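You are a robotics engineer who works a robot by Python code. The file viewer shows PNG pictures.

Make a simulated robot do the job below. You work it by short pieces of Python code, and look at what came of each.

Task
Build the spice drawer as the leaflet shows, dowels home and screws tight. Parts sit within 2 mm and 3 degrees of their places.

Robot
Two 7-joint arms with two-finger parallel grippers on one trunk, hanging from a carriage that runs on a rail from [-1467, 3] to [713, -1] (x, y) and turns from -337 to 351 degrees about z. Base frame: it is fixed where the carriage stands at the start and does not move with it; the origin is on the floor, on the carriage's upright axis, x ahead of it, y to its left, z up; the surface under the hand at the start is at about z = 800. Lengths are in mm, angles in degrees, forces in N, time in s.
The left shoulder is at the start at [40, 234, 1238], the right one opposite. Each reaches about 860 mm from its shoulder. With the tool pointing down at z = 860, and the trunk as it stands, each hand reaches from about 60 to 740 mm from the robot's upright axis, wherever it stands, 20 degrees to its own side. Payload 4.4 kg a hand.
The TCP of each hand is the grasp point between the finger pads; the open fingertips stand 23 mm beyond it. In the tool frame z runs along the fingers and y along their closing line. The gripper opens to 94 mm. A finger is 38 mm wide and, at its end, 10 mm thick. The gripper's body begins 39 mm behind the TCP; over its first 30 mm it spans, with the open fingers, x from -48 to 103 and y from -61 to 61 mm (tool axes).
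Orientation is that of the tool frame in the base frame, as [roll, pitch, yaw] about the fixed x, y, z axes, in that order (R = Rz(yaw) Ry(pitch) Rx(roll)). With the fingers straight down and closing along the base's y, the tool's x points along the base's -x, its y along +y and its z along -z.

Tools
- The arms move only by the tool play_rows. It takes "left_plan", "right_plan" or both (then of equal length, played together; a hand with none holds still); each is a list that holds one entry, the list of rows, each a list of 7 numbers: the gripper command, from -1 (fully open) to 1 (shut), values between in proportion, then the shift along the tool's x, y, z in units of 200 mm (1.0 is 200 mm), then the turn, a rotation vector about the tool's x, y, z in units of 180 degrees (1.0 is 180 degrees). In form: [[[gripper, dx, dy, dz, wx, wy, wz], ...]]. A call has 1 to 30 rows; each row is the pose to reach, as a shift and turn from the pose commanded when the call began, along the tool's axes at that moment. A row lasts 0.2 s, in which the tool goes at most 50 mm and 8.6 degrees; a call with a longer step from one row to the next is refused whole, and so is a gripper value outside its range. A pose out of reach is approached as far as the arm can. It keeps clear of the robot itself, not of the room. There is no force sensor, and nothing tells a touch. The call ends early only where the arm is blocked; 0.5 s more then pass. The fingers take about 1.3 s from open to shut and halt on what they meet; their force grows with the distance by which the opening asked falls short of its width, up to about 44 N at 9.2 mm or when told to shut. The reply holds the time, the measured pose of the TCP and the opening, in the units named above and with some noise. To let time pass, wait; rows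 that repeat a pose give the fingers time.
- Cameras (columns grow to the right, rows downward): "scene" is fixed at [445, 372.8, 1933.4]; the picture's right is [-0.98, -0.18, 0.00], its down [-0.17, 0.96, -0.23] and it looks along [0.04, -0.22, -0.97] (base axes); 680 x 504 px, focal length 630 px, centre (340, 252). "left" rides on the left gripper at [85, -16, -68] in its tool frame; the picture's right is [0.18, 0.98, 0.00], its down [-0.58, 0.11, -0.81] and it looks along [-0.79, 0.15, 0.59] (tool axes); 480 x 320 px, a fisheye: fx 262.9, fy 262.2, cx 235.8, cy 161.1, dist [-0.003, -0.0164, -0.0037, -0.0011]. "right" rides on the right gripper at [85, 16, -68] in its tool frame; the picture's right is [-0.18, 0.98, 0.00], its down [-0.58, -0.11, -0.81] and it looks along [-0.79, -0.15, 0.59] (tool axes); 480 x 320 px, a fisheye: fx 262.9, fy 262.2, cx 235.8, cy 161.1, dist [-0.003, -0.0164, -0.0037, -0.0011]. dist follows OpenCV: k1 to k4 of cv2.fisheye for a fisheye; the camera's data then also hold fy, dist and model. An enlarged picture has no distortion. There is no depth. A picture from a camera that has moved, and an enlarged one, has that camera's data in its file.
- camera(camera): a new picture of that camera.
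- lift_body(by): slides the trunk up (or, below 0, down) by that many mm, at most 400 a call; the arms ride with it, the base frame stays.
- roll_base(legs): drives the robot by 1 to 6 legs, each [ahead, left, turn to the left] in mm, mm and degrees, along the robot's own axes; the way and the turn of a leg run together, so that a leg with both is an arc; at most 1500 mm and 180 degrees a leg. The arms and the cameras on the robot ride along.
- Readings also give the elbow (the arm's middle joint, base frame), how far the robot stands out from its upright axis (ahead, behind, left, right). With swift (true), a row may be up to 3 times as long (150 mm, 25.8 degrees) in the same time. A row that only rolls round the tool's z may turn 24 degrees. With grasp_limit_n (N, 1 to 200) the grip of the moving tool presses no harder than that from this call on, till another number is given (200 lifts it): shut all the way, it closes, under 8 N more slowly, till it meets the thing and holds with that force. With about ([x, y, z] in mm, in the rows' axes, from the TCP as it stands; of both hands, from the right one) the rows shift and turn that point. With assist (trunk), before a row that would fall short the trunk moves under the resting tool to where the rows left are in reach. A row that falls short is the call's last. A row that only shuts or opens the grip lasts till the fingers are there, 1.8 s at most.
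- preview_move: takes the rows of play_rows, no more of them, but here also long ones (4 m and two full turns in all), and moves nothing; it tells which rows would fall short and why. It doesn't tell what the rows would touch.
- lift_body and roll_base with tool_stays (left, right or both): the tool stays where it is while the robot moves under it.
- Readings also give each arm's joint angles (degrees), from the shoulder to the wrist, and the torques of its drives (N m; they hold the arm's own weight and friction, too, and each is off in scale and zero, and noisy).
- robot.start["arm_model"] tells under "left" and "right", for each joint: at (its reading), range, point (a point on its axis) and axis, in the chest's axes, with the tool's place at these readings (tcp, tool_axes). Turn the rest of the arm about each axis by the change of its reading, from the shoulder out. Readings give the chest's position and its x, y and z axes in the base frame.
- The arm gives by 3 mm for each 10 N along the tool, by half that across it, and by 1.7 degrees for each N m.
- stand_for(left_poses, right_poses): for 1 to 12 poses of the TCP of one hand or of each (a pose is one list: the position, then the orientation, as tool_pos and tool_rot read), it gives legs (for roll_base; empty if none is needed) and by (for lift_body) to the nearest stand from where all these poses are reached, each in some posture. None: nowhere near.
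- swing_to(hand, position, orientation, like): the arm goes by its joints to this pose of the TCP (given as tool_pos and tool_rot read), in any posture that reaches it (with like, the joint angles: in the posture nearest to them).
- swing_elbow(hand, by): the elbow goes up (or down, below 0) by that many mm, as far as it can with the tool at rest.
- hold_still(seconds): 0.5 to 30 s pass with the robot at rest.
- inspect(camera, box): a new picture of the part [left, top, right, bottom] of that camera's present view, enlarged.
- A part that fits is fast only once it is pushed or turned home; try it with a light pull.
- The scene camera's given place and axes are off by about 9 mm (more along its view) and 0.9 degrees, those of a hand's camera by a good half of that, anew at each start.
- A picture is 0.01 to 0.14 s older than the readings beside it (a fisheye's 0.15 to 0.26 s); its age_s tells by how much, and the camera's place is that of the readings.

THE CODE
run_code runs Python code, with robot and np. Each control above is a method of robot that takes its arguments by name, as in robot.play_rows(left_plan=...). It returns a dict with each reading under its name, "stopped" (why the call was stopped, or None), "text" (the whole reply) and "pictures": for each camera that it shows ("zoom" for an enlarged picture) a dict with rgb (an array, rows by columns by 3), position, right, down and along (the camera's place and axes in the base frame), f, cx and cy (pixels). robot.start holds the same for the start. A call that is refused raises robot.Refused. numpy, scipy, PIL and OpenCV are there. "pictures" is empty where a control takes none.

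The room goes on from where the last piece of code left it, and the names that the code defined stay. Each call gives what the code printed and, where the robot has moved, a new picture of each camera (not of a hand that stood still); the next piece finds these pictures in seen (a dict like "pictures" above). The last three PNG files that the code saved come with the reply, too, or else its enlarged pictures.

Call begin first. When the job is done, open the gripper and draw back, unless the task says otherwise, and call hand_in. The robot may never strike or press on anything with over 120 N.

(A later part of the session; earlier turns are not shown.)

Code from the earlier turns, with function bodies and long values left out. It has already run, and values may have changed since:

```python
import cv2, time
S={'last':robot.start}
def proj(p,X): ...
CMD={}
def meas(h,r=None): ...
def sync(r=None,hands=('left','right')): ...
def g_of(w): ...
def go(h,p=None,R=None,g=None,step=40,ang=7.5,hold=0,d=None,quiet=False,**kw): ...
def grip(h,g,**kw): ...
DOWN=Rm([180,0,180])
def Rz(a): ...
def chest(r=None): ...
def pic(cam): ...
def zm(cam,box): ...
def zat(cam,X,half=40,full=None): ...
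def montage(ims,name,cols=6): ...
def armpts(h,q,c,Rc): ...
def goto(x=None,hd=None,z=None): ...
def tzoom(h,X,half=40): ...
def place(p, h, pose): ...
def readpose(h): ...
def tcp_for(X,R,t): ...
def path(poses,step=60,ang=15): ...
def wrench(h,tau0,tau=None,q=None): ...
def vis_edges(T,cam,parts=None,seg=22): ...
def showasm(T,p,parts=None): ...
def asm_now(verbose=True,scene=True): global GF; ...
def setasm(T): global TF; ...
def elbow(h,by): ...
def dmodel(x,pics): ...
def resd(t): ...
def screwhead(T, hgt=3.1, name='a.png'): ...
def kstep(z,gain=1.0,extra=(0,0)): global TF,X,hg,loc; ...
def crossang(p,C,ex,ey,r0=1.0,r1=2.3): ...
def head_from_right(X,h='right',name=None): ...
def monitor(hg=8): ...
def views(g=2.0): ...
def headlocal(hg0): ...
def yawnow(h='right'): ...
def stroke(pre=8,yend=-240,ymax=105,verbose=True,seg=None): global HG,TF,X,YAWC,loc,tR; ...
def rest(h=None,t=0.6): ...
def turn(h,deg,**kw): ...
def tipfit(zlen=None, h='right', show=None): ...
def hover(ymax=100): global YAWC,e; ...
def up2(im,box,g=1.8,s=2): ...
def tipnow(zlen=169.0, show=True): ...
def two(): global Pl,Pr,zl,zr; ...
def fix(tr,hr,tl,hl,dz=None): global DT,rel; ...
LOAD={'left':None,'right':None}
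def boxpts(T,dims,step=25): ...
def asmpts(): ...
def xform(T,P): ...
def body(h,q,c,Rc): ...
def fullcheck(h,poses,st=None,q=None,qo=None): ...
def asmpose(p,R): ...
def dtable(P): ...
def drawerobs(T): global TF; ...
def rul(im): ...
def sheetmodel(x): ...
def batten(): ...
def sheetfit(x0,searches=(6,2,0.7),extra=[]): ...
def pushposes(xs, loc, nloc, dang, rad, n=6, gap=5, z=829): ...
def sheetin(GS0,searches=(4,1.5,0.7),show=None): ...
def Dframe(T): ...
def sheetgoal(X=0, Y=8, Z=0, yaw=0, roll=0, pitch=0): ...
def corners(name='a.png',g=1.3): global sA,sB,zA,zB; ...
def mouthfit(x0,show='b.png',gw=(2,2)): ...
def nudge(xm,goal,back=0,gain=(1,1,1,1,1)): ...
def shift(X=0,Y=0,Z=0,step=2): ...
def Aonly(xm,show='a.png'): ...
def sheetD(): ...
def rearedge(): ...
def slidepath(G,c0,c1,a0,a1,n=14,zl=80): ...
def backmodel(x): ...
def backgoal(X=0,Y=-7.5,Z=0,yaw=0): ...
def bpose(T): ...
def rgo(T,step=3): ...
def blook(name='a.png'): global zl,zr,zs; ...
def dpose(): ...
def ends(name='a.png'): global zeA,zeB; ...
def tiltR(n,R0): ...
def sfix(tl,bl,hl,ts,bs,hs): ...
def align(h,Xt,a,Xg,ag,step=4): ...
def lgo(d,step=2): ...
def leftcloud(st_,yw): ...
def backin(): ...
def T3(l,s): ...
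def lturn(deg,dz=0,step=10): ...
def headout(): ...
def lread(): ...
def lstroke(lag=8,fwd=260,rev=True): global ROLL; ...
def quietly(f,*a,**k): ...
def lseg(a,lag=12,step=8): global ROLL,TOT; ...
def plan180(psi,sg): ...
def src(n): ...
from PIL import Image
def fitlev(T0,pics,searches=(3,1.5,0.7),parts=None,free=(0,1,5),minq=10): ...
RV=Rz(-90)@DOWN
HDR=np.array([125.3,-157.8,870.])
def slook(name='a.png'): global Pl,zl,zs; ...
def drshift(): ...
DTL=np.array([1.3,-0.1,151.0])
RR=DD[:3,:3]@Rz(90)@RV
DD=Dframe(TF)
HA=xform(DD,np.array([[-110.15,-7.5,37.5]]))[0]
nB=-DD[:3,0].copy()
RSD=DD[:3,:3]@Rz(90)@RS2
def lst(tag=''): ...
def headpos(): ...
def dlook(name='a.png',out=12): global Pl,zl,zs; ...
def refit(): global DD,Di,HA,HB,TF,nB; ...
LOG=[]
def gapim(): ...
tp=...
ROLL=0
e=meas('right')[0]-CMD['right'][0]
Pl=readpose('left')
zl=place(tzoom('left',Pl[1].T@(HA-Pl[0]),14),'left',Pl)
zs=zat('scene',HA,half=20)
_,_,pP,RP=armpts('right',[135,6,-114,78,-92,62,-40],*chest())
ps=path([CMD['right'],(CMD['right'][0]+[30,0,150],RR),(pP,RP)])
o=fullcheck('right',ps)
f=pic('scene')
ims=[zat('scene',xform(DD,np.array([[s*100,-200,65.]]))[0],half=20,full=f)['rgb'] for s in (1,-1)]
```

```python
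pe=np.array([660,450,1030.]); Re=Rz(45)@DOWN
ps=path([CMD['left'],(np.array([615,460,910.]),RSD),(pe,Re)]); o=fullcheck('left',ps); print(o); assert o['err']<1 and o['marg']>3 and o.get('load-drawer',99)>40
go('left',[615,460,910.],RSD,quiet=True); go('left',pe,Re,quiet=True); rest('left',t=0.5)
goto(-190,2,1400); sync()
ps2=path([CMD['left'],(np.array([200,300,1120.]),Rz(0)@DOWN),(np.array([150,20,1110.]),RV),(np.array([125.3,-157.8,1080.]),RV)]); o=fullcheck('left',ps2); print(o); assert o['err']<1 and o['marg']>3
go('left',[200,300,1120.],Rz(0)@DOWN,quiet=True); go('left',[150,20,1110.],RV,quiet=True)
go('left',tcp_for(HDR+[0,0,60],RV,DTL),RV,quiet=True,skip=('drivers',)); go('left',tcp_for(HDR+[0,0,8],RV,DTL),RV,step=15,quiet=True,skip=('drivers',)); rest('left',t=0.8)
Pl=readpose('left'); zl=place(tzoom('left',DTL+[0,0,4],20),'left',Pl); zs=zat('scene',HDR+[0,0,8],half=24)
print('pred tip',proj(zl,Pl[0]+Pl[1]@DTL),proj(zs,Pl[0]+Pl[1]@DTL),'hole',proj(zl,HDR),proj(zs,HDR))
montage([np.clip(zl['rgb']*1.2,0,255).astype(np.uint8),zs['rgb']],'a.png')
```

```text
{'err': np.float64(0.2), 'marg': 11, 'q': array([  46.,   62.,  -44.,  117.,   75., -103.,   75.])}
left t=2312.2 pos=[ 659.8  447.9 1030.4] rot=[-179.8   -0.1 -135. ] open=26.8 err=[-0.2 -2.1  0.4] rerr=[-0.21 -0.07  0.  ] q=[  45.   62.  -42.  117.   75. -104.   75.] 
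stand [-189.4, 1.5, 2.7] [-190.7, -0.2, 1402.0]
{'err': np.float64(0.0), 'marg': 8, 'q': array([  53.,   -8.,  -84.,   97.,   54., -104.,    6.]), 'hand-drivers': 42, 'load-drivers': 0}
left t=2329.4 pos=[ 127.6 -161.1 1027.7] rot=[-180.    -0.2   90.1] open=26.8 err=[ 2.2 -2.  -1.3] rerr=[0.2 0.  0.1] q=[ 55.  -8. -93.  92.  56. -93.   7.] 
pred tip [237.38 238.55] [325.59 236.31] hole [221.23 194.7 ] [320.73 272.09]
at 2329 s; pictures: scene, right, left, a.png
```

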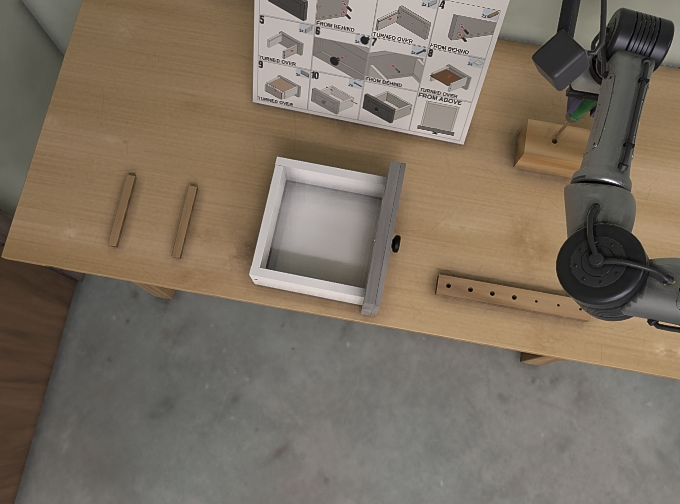

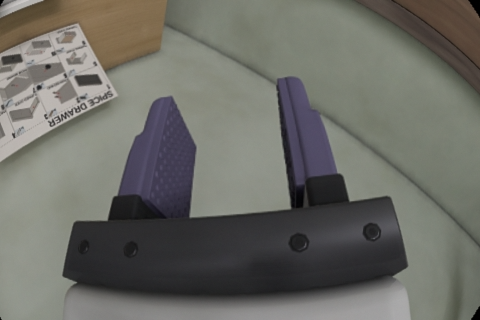

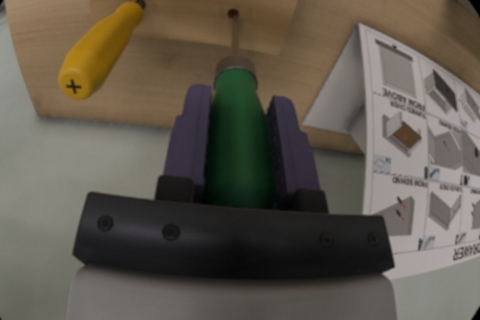

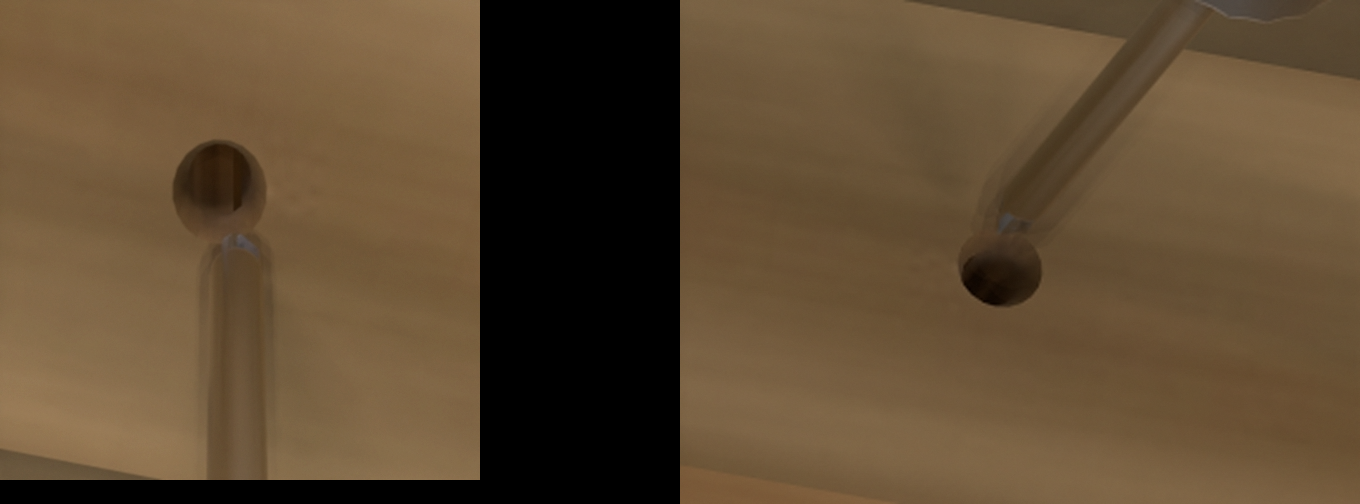

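```python
Xt=T3((236,240),(328,227)); Xh=T3((220,189),(320,269)); print(Xt,Xh,Xt-Xh)
d=Xh-Xt; d[2]=0
go('left',d=d,step=2,quiet=True,skip=('drivers',)); rest('left',t=0.5); tL=np.array(S['last']['left_joint torques'])
ok=True
for dz in (12,15,20):
    go('left',d=[0,0,-dz],step=4,quiet=True,skip=('drivers',)); rest('left',t=0.5); F=wrench('left',tL)[0]; print('F',F)
    if meas('left')[0][2]-CMD['left'][0][2]>3.5 or np.linalg.norm(F)>8: ok=False; break
if ok:
    p=CMD['left'][0].copy(); p[2]=957.3
    go('left',p,step=5,quiet=True,skip=('drivers',)); rest('left',t=0.6); print('F',wrench('left',tL)[0])
```

```text
[ 127.4  -159.43  878.43] [ 125.23 -157.87  869.66] [ 2.17 -1.57  8.77]
left t=2330.6 pos=[ 125.5 -159.  1027.9] rot=[180.    0.   90.1] open=26.8 err=[ 2.27 -1.47 -1.1 ] rerr=[ 0.  -0.   0.1] q=[ 55.  -8. -93.  92.  56. -93.   8.] 
left t=2332.0 pos=[ 125.6 -157.2 1016.8] rot=[-180.     0.1   90.1] open=26.8 err=[ 2.37  0.33 -0.2 ] rerr=[-0.1 -0.   0.1] q=[ 54.  -8. -94.  91.  55. -92.   7.] 
F [-0.69  1.47 -1.41]
left t=2333.6 pos=[ 125.3 -158.3 1003.2] rot=[-180.     0.2   90.1] open=26.8 err=[ 2.07 -0.77  1.2 ] rerr=[-0.2 -0.   0.1] q=[ 53.  -8. -95.  90.  54. -90.   6.] 
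F [-0.32 -1.26 -0.41]
left t=2335.5 pos=[ 125.2 -156.9  980.3] rot=[180.    0.4  90.1] open=26.8 err=[ 1.97  0.63 -1.7 ] rerr=[-0.4 -0.   0.1] q=[ 52.  -7. -96.  88.  52. -88.   5.] 
F [-1.7   3.57 -0.15]
left t=2337.5 pos=[ 125.5 -157.9  956.8] rot=[180.   -0.1  90. ] open=26.8 err=[ 2.27 -0.37 -0.5 ] rerr=[ 0.1 -0.  -0. ] q=[ 51.  -8. -98.  84.  52. -85.   4.] 
F [-1.98  1.29 -2.84]
at 2338 s; pictures: scene, left
```

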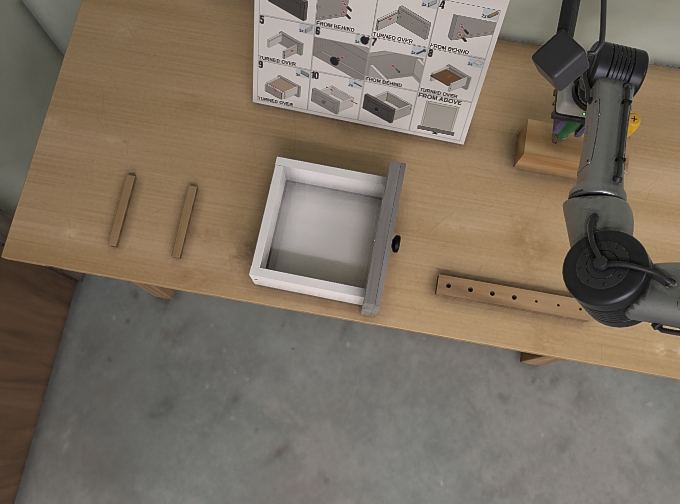

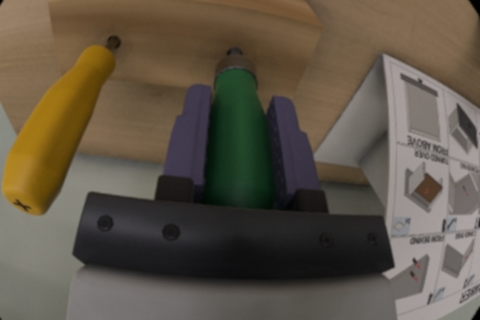

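```python
grip('left',g_of(50),skip=('drivers',)); LOAD['left']=None; rest('left',t=0.5)
go('left',d=[0,0,130],step=20,skip=('drivers',),quiet=True); rest(t=0.5)
ps=path([CMD['left'],(np.array([150,20,1110.]),RV),(np.array([200,300,1120.]),Rz(0)@DOWN)]); o=fullcheck('left',ps); print(o); assert o['err']<1 and o['marg']>3
go('left',[150,20,1110.],RV,quiet=True); go('left',[200,300,1120.],Rz(0)@DOWN,g=-1,quiet=True); rest('left',t=0.5)
za=zm('scene',[250,0,490,150]); zb=zm('scene',[225,150,455,320])
montage([za['rgb'],zb['rgb']],'a.png')
s0=robot.start['pictures']['scene']['rgb']; s1=pic('scene')['rgb']; montage([s0,s1],'b.png')
```

```text
left t=2338.5 pos=[ 125.6 -158.1  956.7] rot=[180.   -0.1  90. ] open=49.9 err=[ 2.37 -0.57 -0.6 ] rerr=[ 0.1 -0.  -0. ] q=[ 51.  -8. -98.  84.  52. -85.   4.] 
left t=2339.0 pos=[ 125.6 -158.1  956.7] rot=[180.   -0.1  90. ] open=49.9 err=[ 2.37 -0.57 -0.6 ] rerr=[ 0.1 -0.  -0. ] q=[ 51.  -8. -98.  84.  52. -85.   4.] 
{'err': np.float64(0.0), 'marg': 15, 'q': array([ 51.,  60., -64., 124.,  69., -92.,  56.]), 'hand-drivers': 49}
left t=2346.1 pos=[ 200.8  299.5 1120.2] rot=[ 179.8    0.3 -179.9] open=94.0 err=[ 0.8 -0.5  0.2] rerr=[ 0.2 -0.3  0.1] q=[ 51.  60. -64. 124.  69. -92.  57.]
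at 2346 s; pictures: scene, left, a.png, b.png
```

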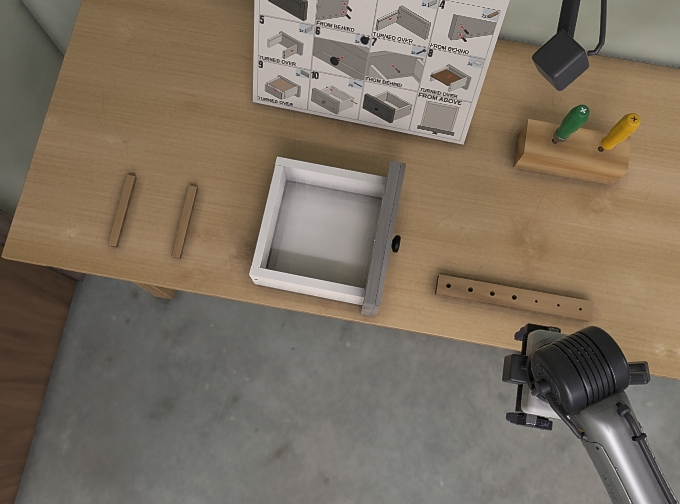

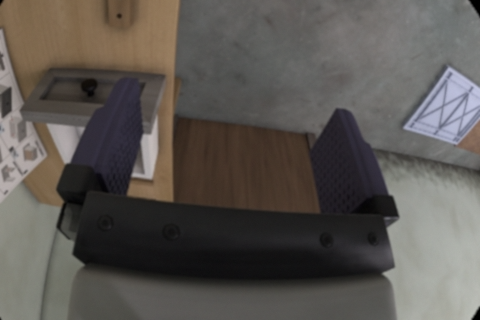

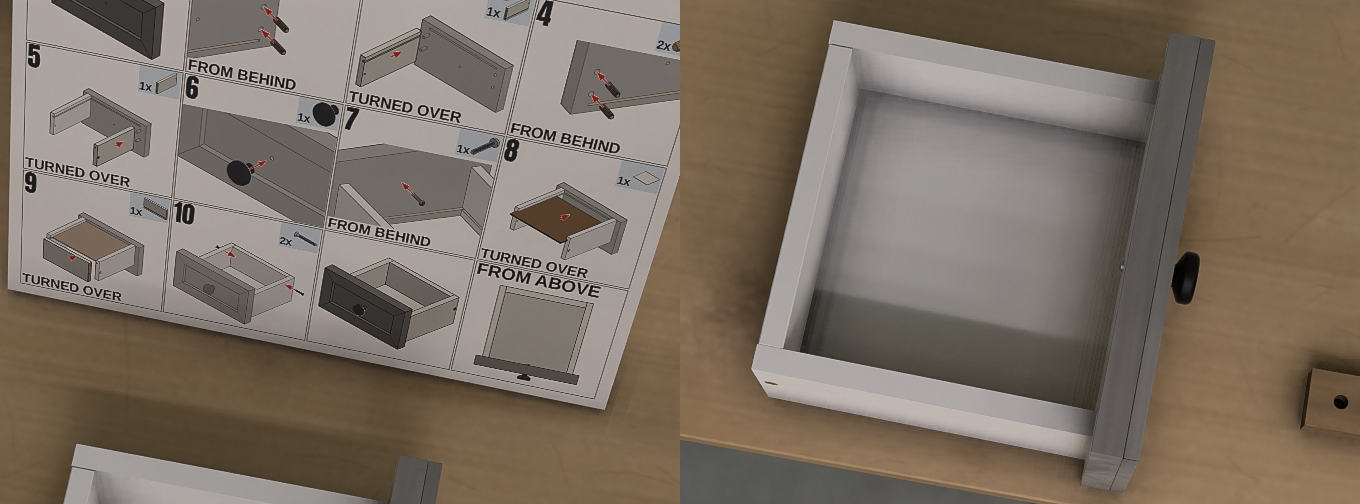

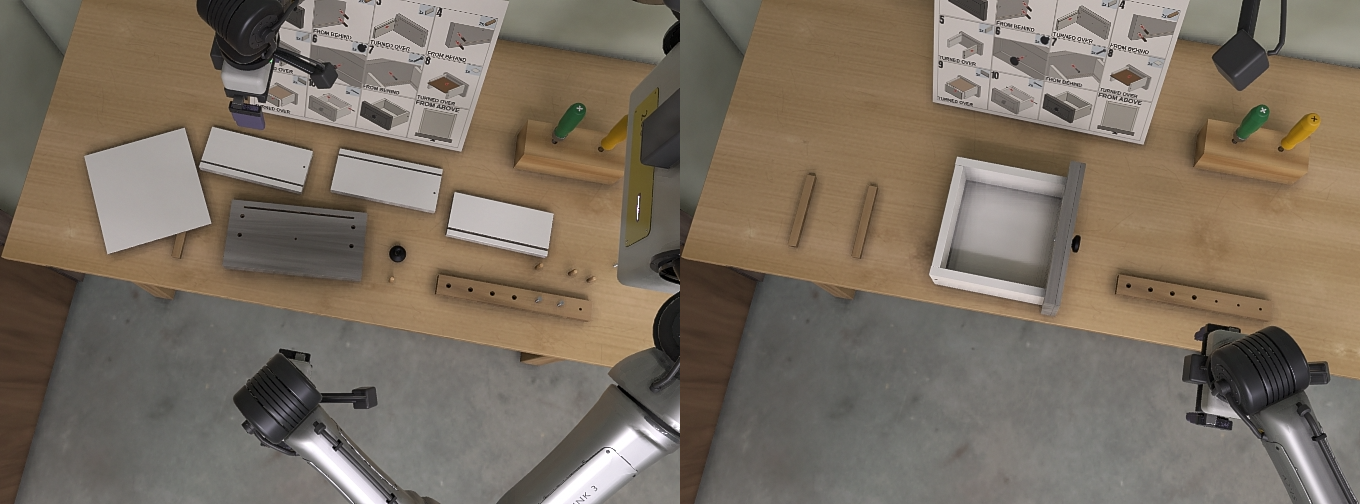

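```python
grip('right',-1.0); rest(t=1.0)
s1=pic('scene')['rgb']
def cr(s,b,k): return np.array(Image.fromarray(np.ascontiguousarray(s[b[1]:b[3],b[0]:b[2]])).resize(((b[2]-b[0])*k,(b[3]-b[1])*k),Image.LANCZOS))
montage([cr(s0,(545,92,605,152),10),cr(s1,(545,92,605,152),10)],'a.png')
zk=zat('scene',xform(DD,np.array([[0,-215,50.]]))[0],half=26)
Pl=readpose('left'); zkl=place(tzoom('left',Pl[1].T@(xform(DD,np.array([[0,-230,50.]]))[0]-Pl[0]),30),'left',Pl)
montage([np.clip(zk['rgb']*1.3,0,255).astype(np.uint8),np.clip(zkl['rgb']*1.6,0,255).astype(np.uint8)],'b.png')
print(S['last']['left_opening'],S['last']['right_opening'],S['last']['left_tool_pos'],S['last']['right_tool_pos'])
```

```text
right t=2347.9 pos=[ 430.5   65.3 1561.2] rot=[129.5  17.2 109.3] open=93.9 err=[ 0.8 -0.5 -0.6] rerr=[0. 0. 0.] q=[ 129.    8. -105.   77.  -99.   69.  -41.] 
94.0 93.9 [200.8, 299.5, 1120.2] [430.4, 65.4, 1561.2]
at 2349 s; pictures: scene, right, a.png, b.png
```

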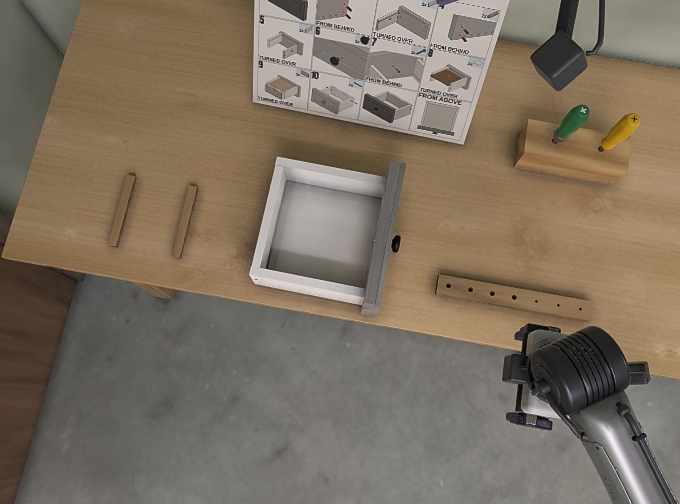

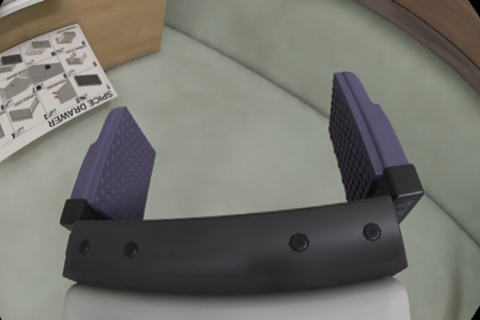

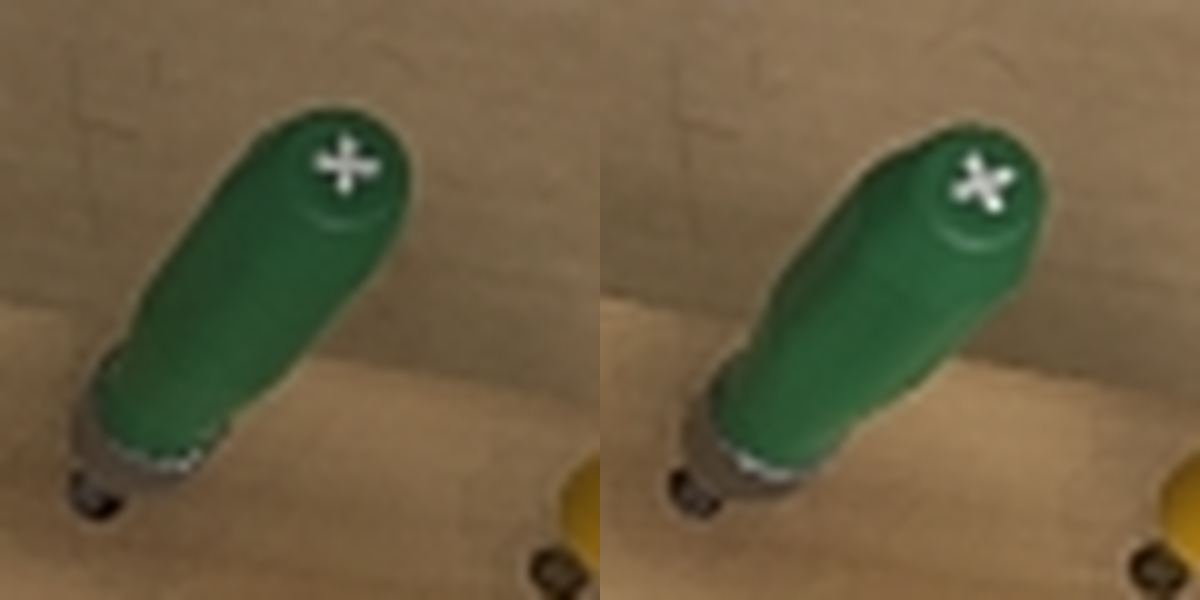

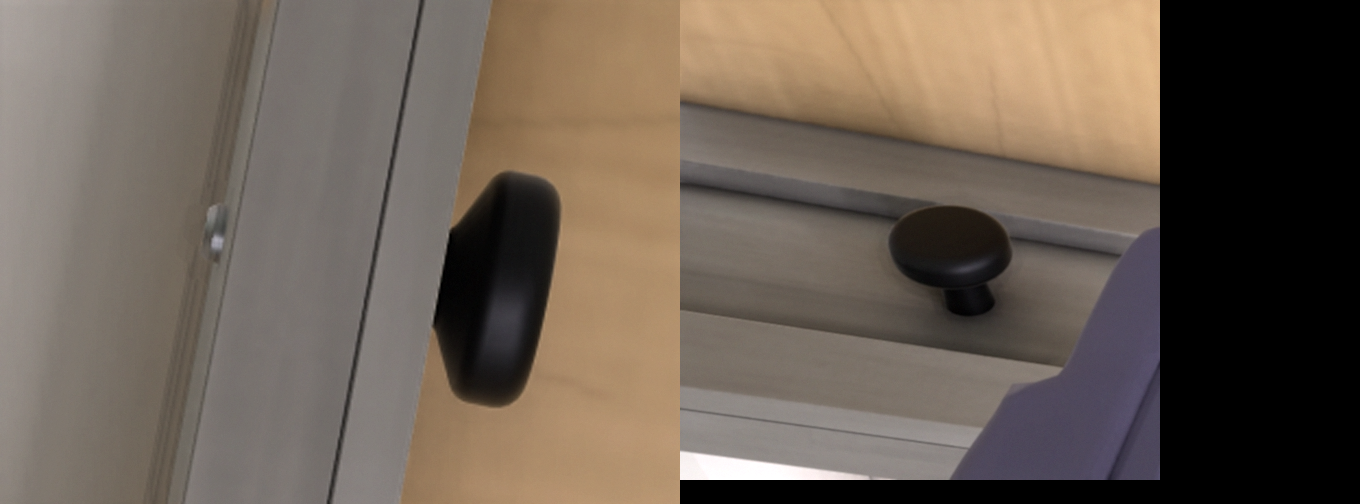

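```python
go('left',[150,20,1110.],RV,g=g_of(50),quiet=True); go('left',[124,-156,1050.],RV,quiet=True,skip=('drivers',)); rest('left',t=0.7)
Pl=readpose('left'); DT=np.array([124.,-153,995.]); zl=place(tzoom('left',Pl[1].T@(DT-Pl[0]),40),'left',Pl); zs=zat('scene',DT,half=24)
def whitec(z):
    im=z['rgb'].astype(int); m=(im[...,0]>im[...,1]*0.85)&(im[...,2]>im[...,0]*0.9)&(im.sum(2)>300)
    n,lab,st,ce=cv2.connectedComponentsWithStats(m.astype(np.uint8)); c=np.array(proj(z,DT)); k=min([i for i in range(1,n) if 500<st[i,4]<8000],key=lambda i:np.linalg.norm(ce[i]-c)); return tuple(ce[k]+0.5)
a_,b_=whitec(zl),whitec(zs); DT=T3(a_,b_); print(a_,b_,DT)
print(fullcheck('left',path([(DT+[0,0,-22],RV),(DT+[0,0,-22],Rz(-26)@RV)])))
montage([np.clip(zl['rgb']*1.4,0,255).astype(np.uint8),zs['rgb']],'a.png')
```

```text
left t=2354.1 pos=[ 126.8 -154.6 1052.3] rot=[179.9   0.   90.2] open=50.3 err=[2.8 1.4 2.3] rerr=[ 0.  -0.1  0.2] q=[ 57.  -7. -91.  95.  57. -96.   9.] 
(np.float64(216.8676731793961), np.float64(282.92451154529306)) (np.float64(373.1510242085661), np.float64(214.11601489757913)) [ 121.6  -157.53  995.48]
{'err': np.float64(0.1), 'marg': 14, 'q': array([  55.,   -9., -101.,   86.,   56.,  -84.,  -18.]), 'arm-drivers': 62, 'hand-drivers': 0}
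at 2354 s; pictures: scene, left, a.png
```

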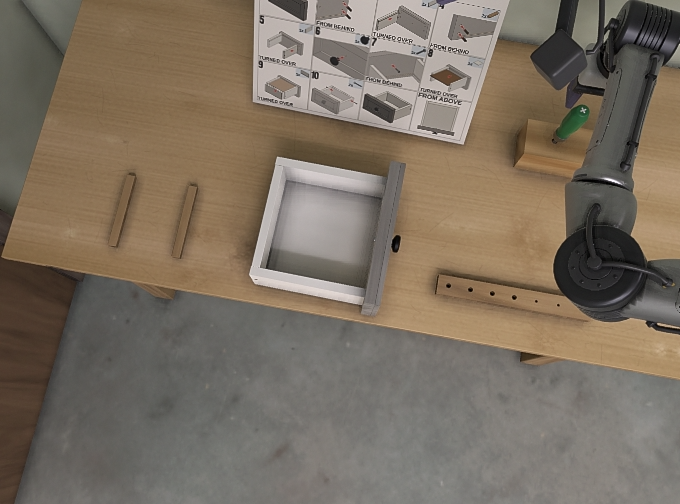

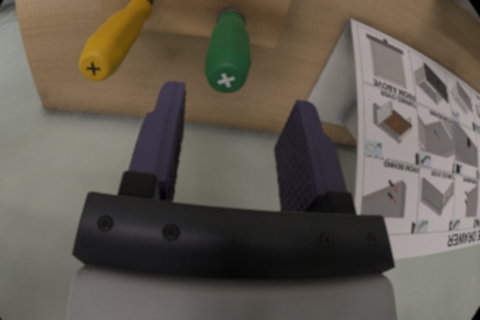

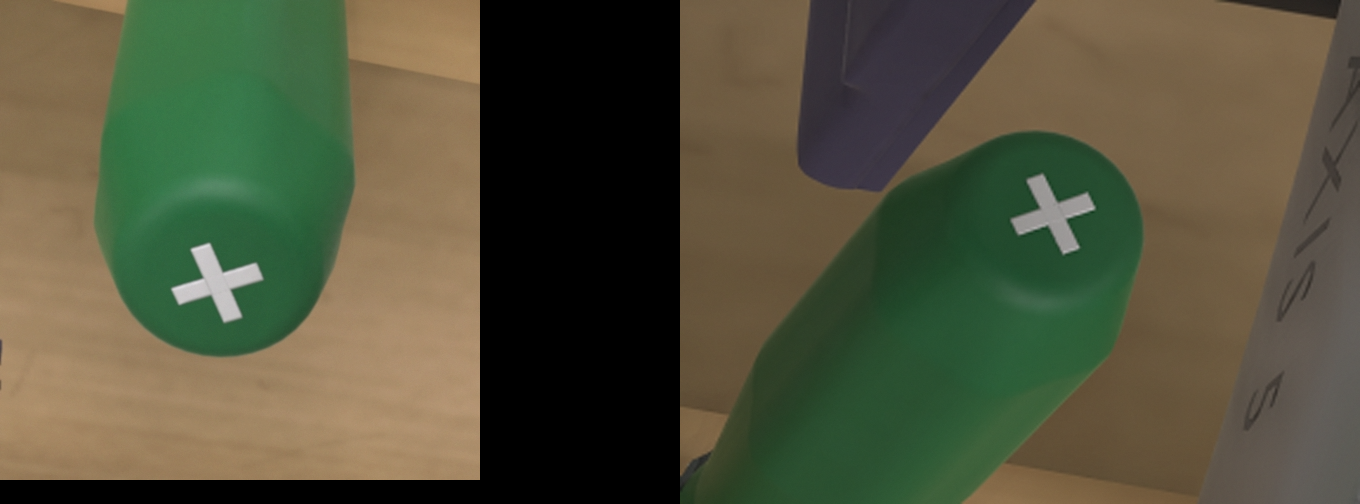

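```python
go('left',[122.5,-158.3,972.],RV,step=12,quiet=True,skip=('drivers',)); rest('left',t=0.5)
grip('left',1.0,grasp_limit_n=12,skip=('drivers',)); rest('left',t=0.5)
go('left',[123.5,-158.3,972.],Rz(-25)@RV,ang=5,quiet=True,skip=('drivers',)); rest('left',t=0.5)
grip('left',g_of(50),skip=('drivers',)); rest(t=0.5)
go('left',d=[0,0,120],step=20,skip=('drivers',),quiet=True); rest(t=0.5)
go('left',[150,20,1110.],RV,quiet=True); go('left',[200,330,1130.],Rz(0)@DOWN,g=-1,quiet=True); rest('left',t=2.0)
s1=pic('scene')['rgb']
montage([cr(s0,(545,92,605,152),10),cr(s1,(545,92,605,152),10)],'a.png')
refit(); ends('b.png')
```

```text
left t=2356.4 pos=[ 125.  -158.6  972.2] rot=[179.9   0.   90.2] open=50.3 err=[ 2.5 -0.3  0.2] rerr=[ 0.  -0.1  0.2] q=[ 51.  -8. -96.  86.  51. -88.   4.] 
left t=2358.5 pos=[ 125.  -158.6  972.2] rot=[179.9   0.   90.2] open=27.4 err=[ 2.5 -0.3  0.2] rerr=[ 0.  -0.1  0.2] q=[ 51.  -8. -96.  86.  51. -88.   4.] 
left t=2359.0 pos=[ 125.  -158.6  972.2] rot=[179.9   0.   90.2] open=27.4 err=[ 2.5 -0.3  0.2] rerr=[ 0.  -0.1  0.2] q=[ 51.  -8. -96.  86.  51. -88.   4.] 
left t=2360.9 pos=[ 125.2 -158.9  972.1] rot=[-180.    -0.1   64.9] open=27.3 err=[ 1.7 -0.6  0.1] rerr=[ 0.09 -0.04 -0.1 ] q=[  55.   -9. -101.   86.   56.  -84.  -18.] 
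left t=2361.9 pos=[ 126.2 -158.2  973.1] rot=[-180.    -0.1   64.9] open=50.5 err=[2.7 0.1 1.1] rerr=[ 0.09 -0.04 -0.1 ] q=[  55.   -9. -101.   86.   56.  -84.  -18.] 
left t=2371.1 pos=[ 200.6  329.8 1131.5] rot=[-180.    0.  180.] open=93.6 err=[ 0.6 -0.2  1.5] rerr=[-0.  0.  0.] q=[ 54.  65. -66. 123.  73. -90.  53.] 
fit (0, 1, 5) [-0.11  0.02 -0.08] n 201 inl 133 med 0.17985977126156172
HA [613.32 189.79 850.6 ] n [ 0.02  1.   -0.  ]
B: side end, back rear, back front (np.float64(0.79), np.float64(0.22), np.float64(-14.34))  A: (np.float64(0.62), np.float64(0.09), np.float64(-14.69))
at 2371 s; pictures: scene, left, a.png, b.png
```

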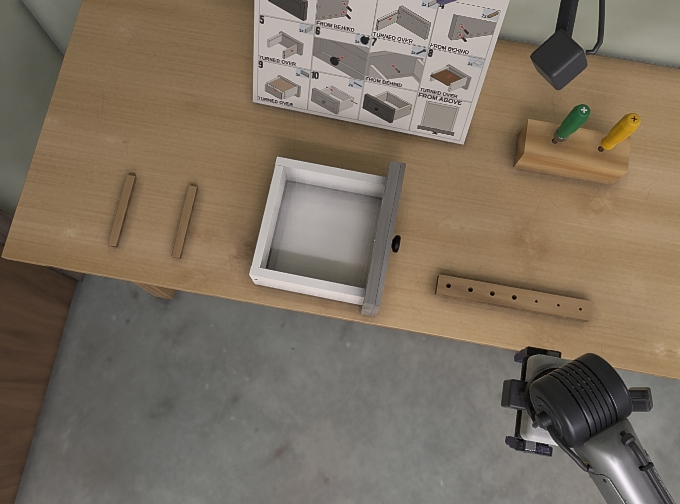

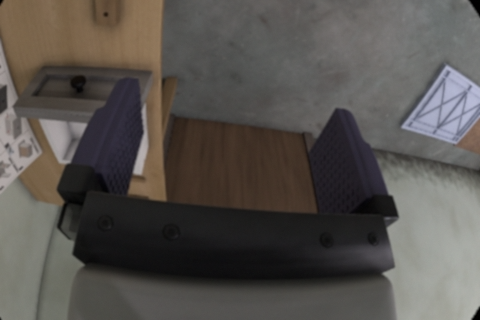

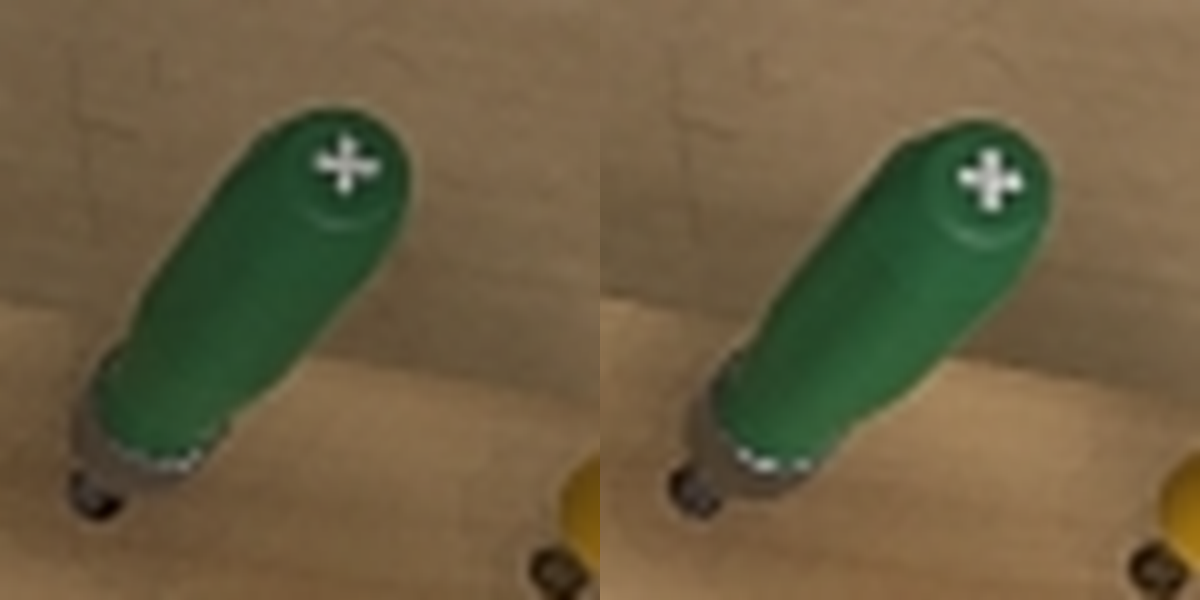

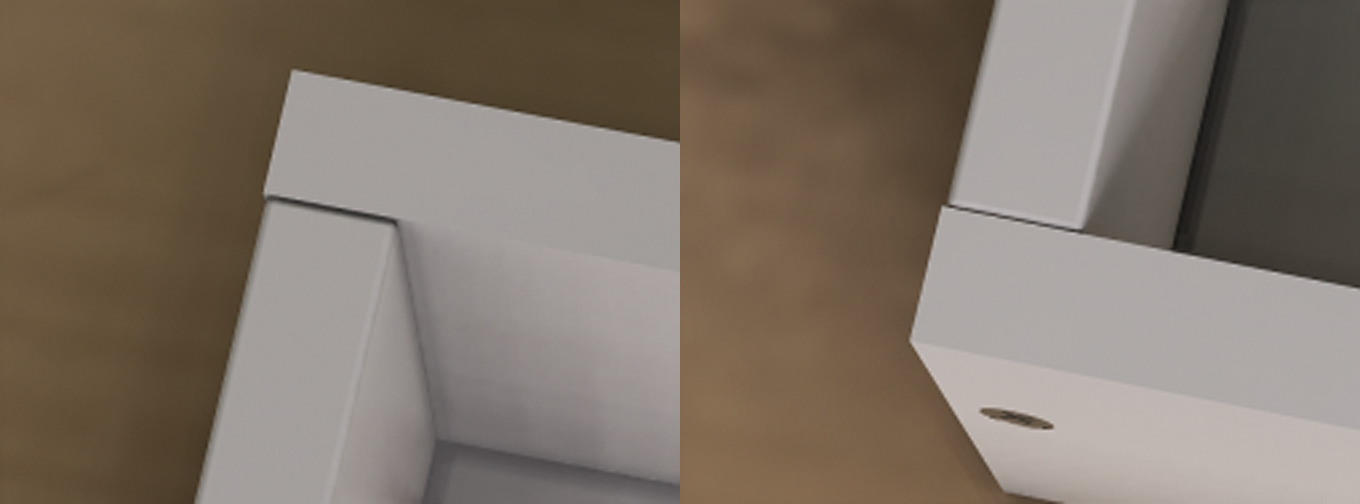

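Request:
hand_in()

```text
Handed in.
```

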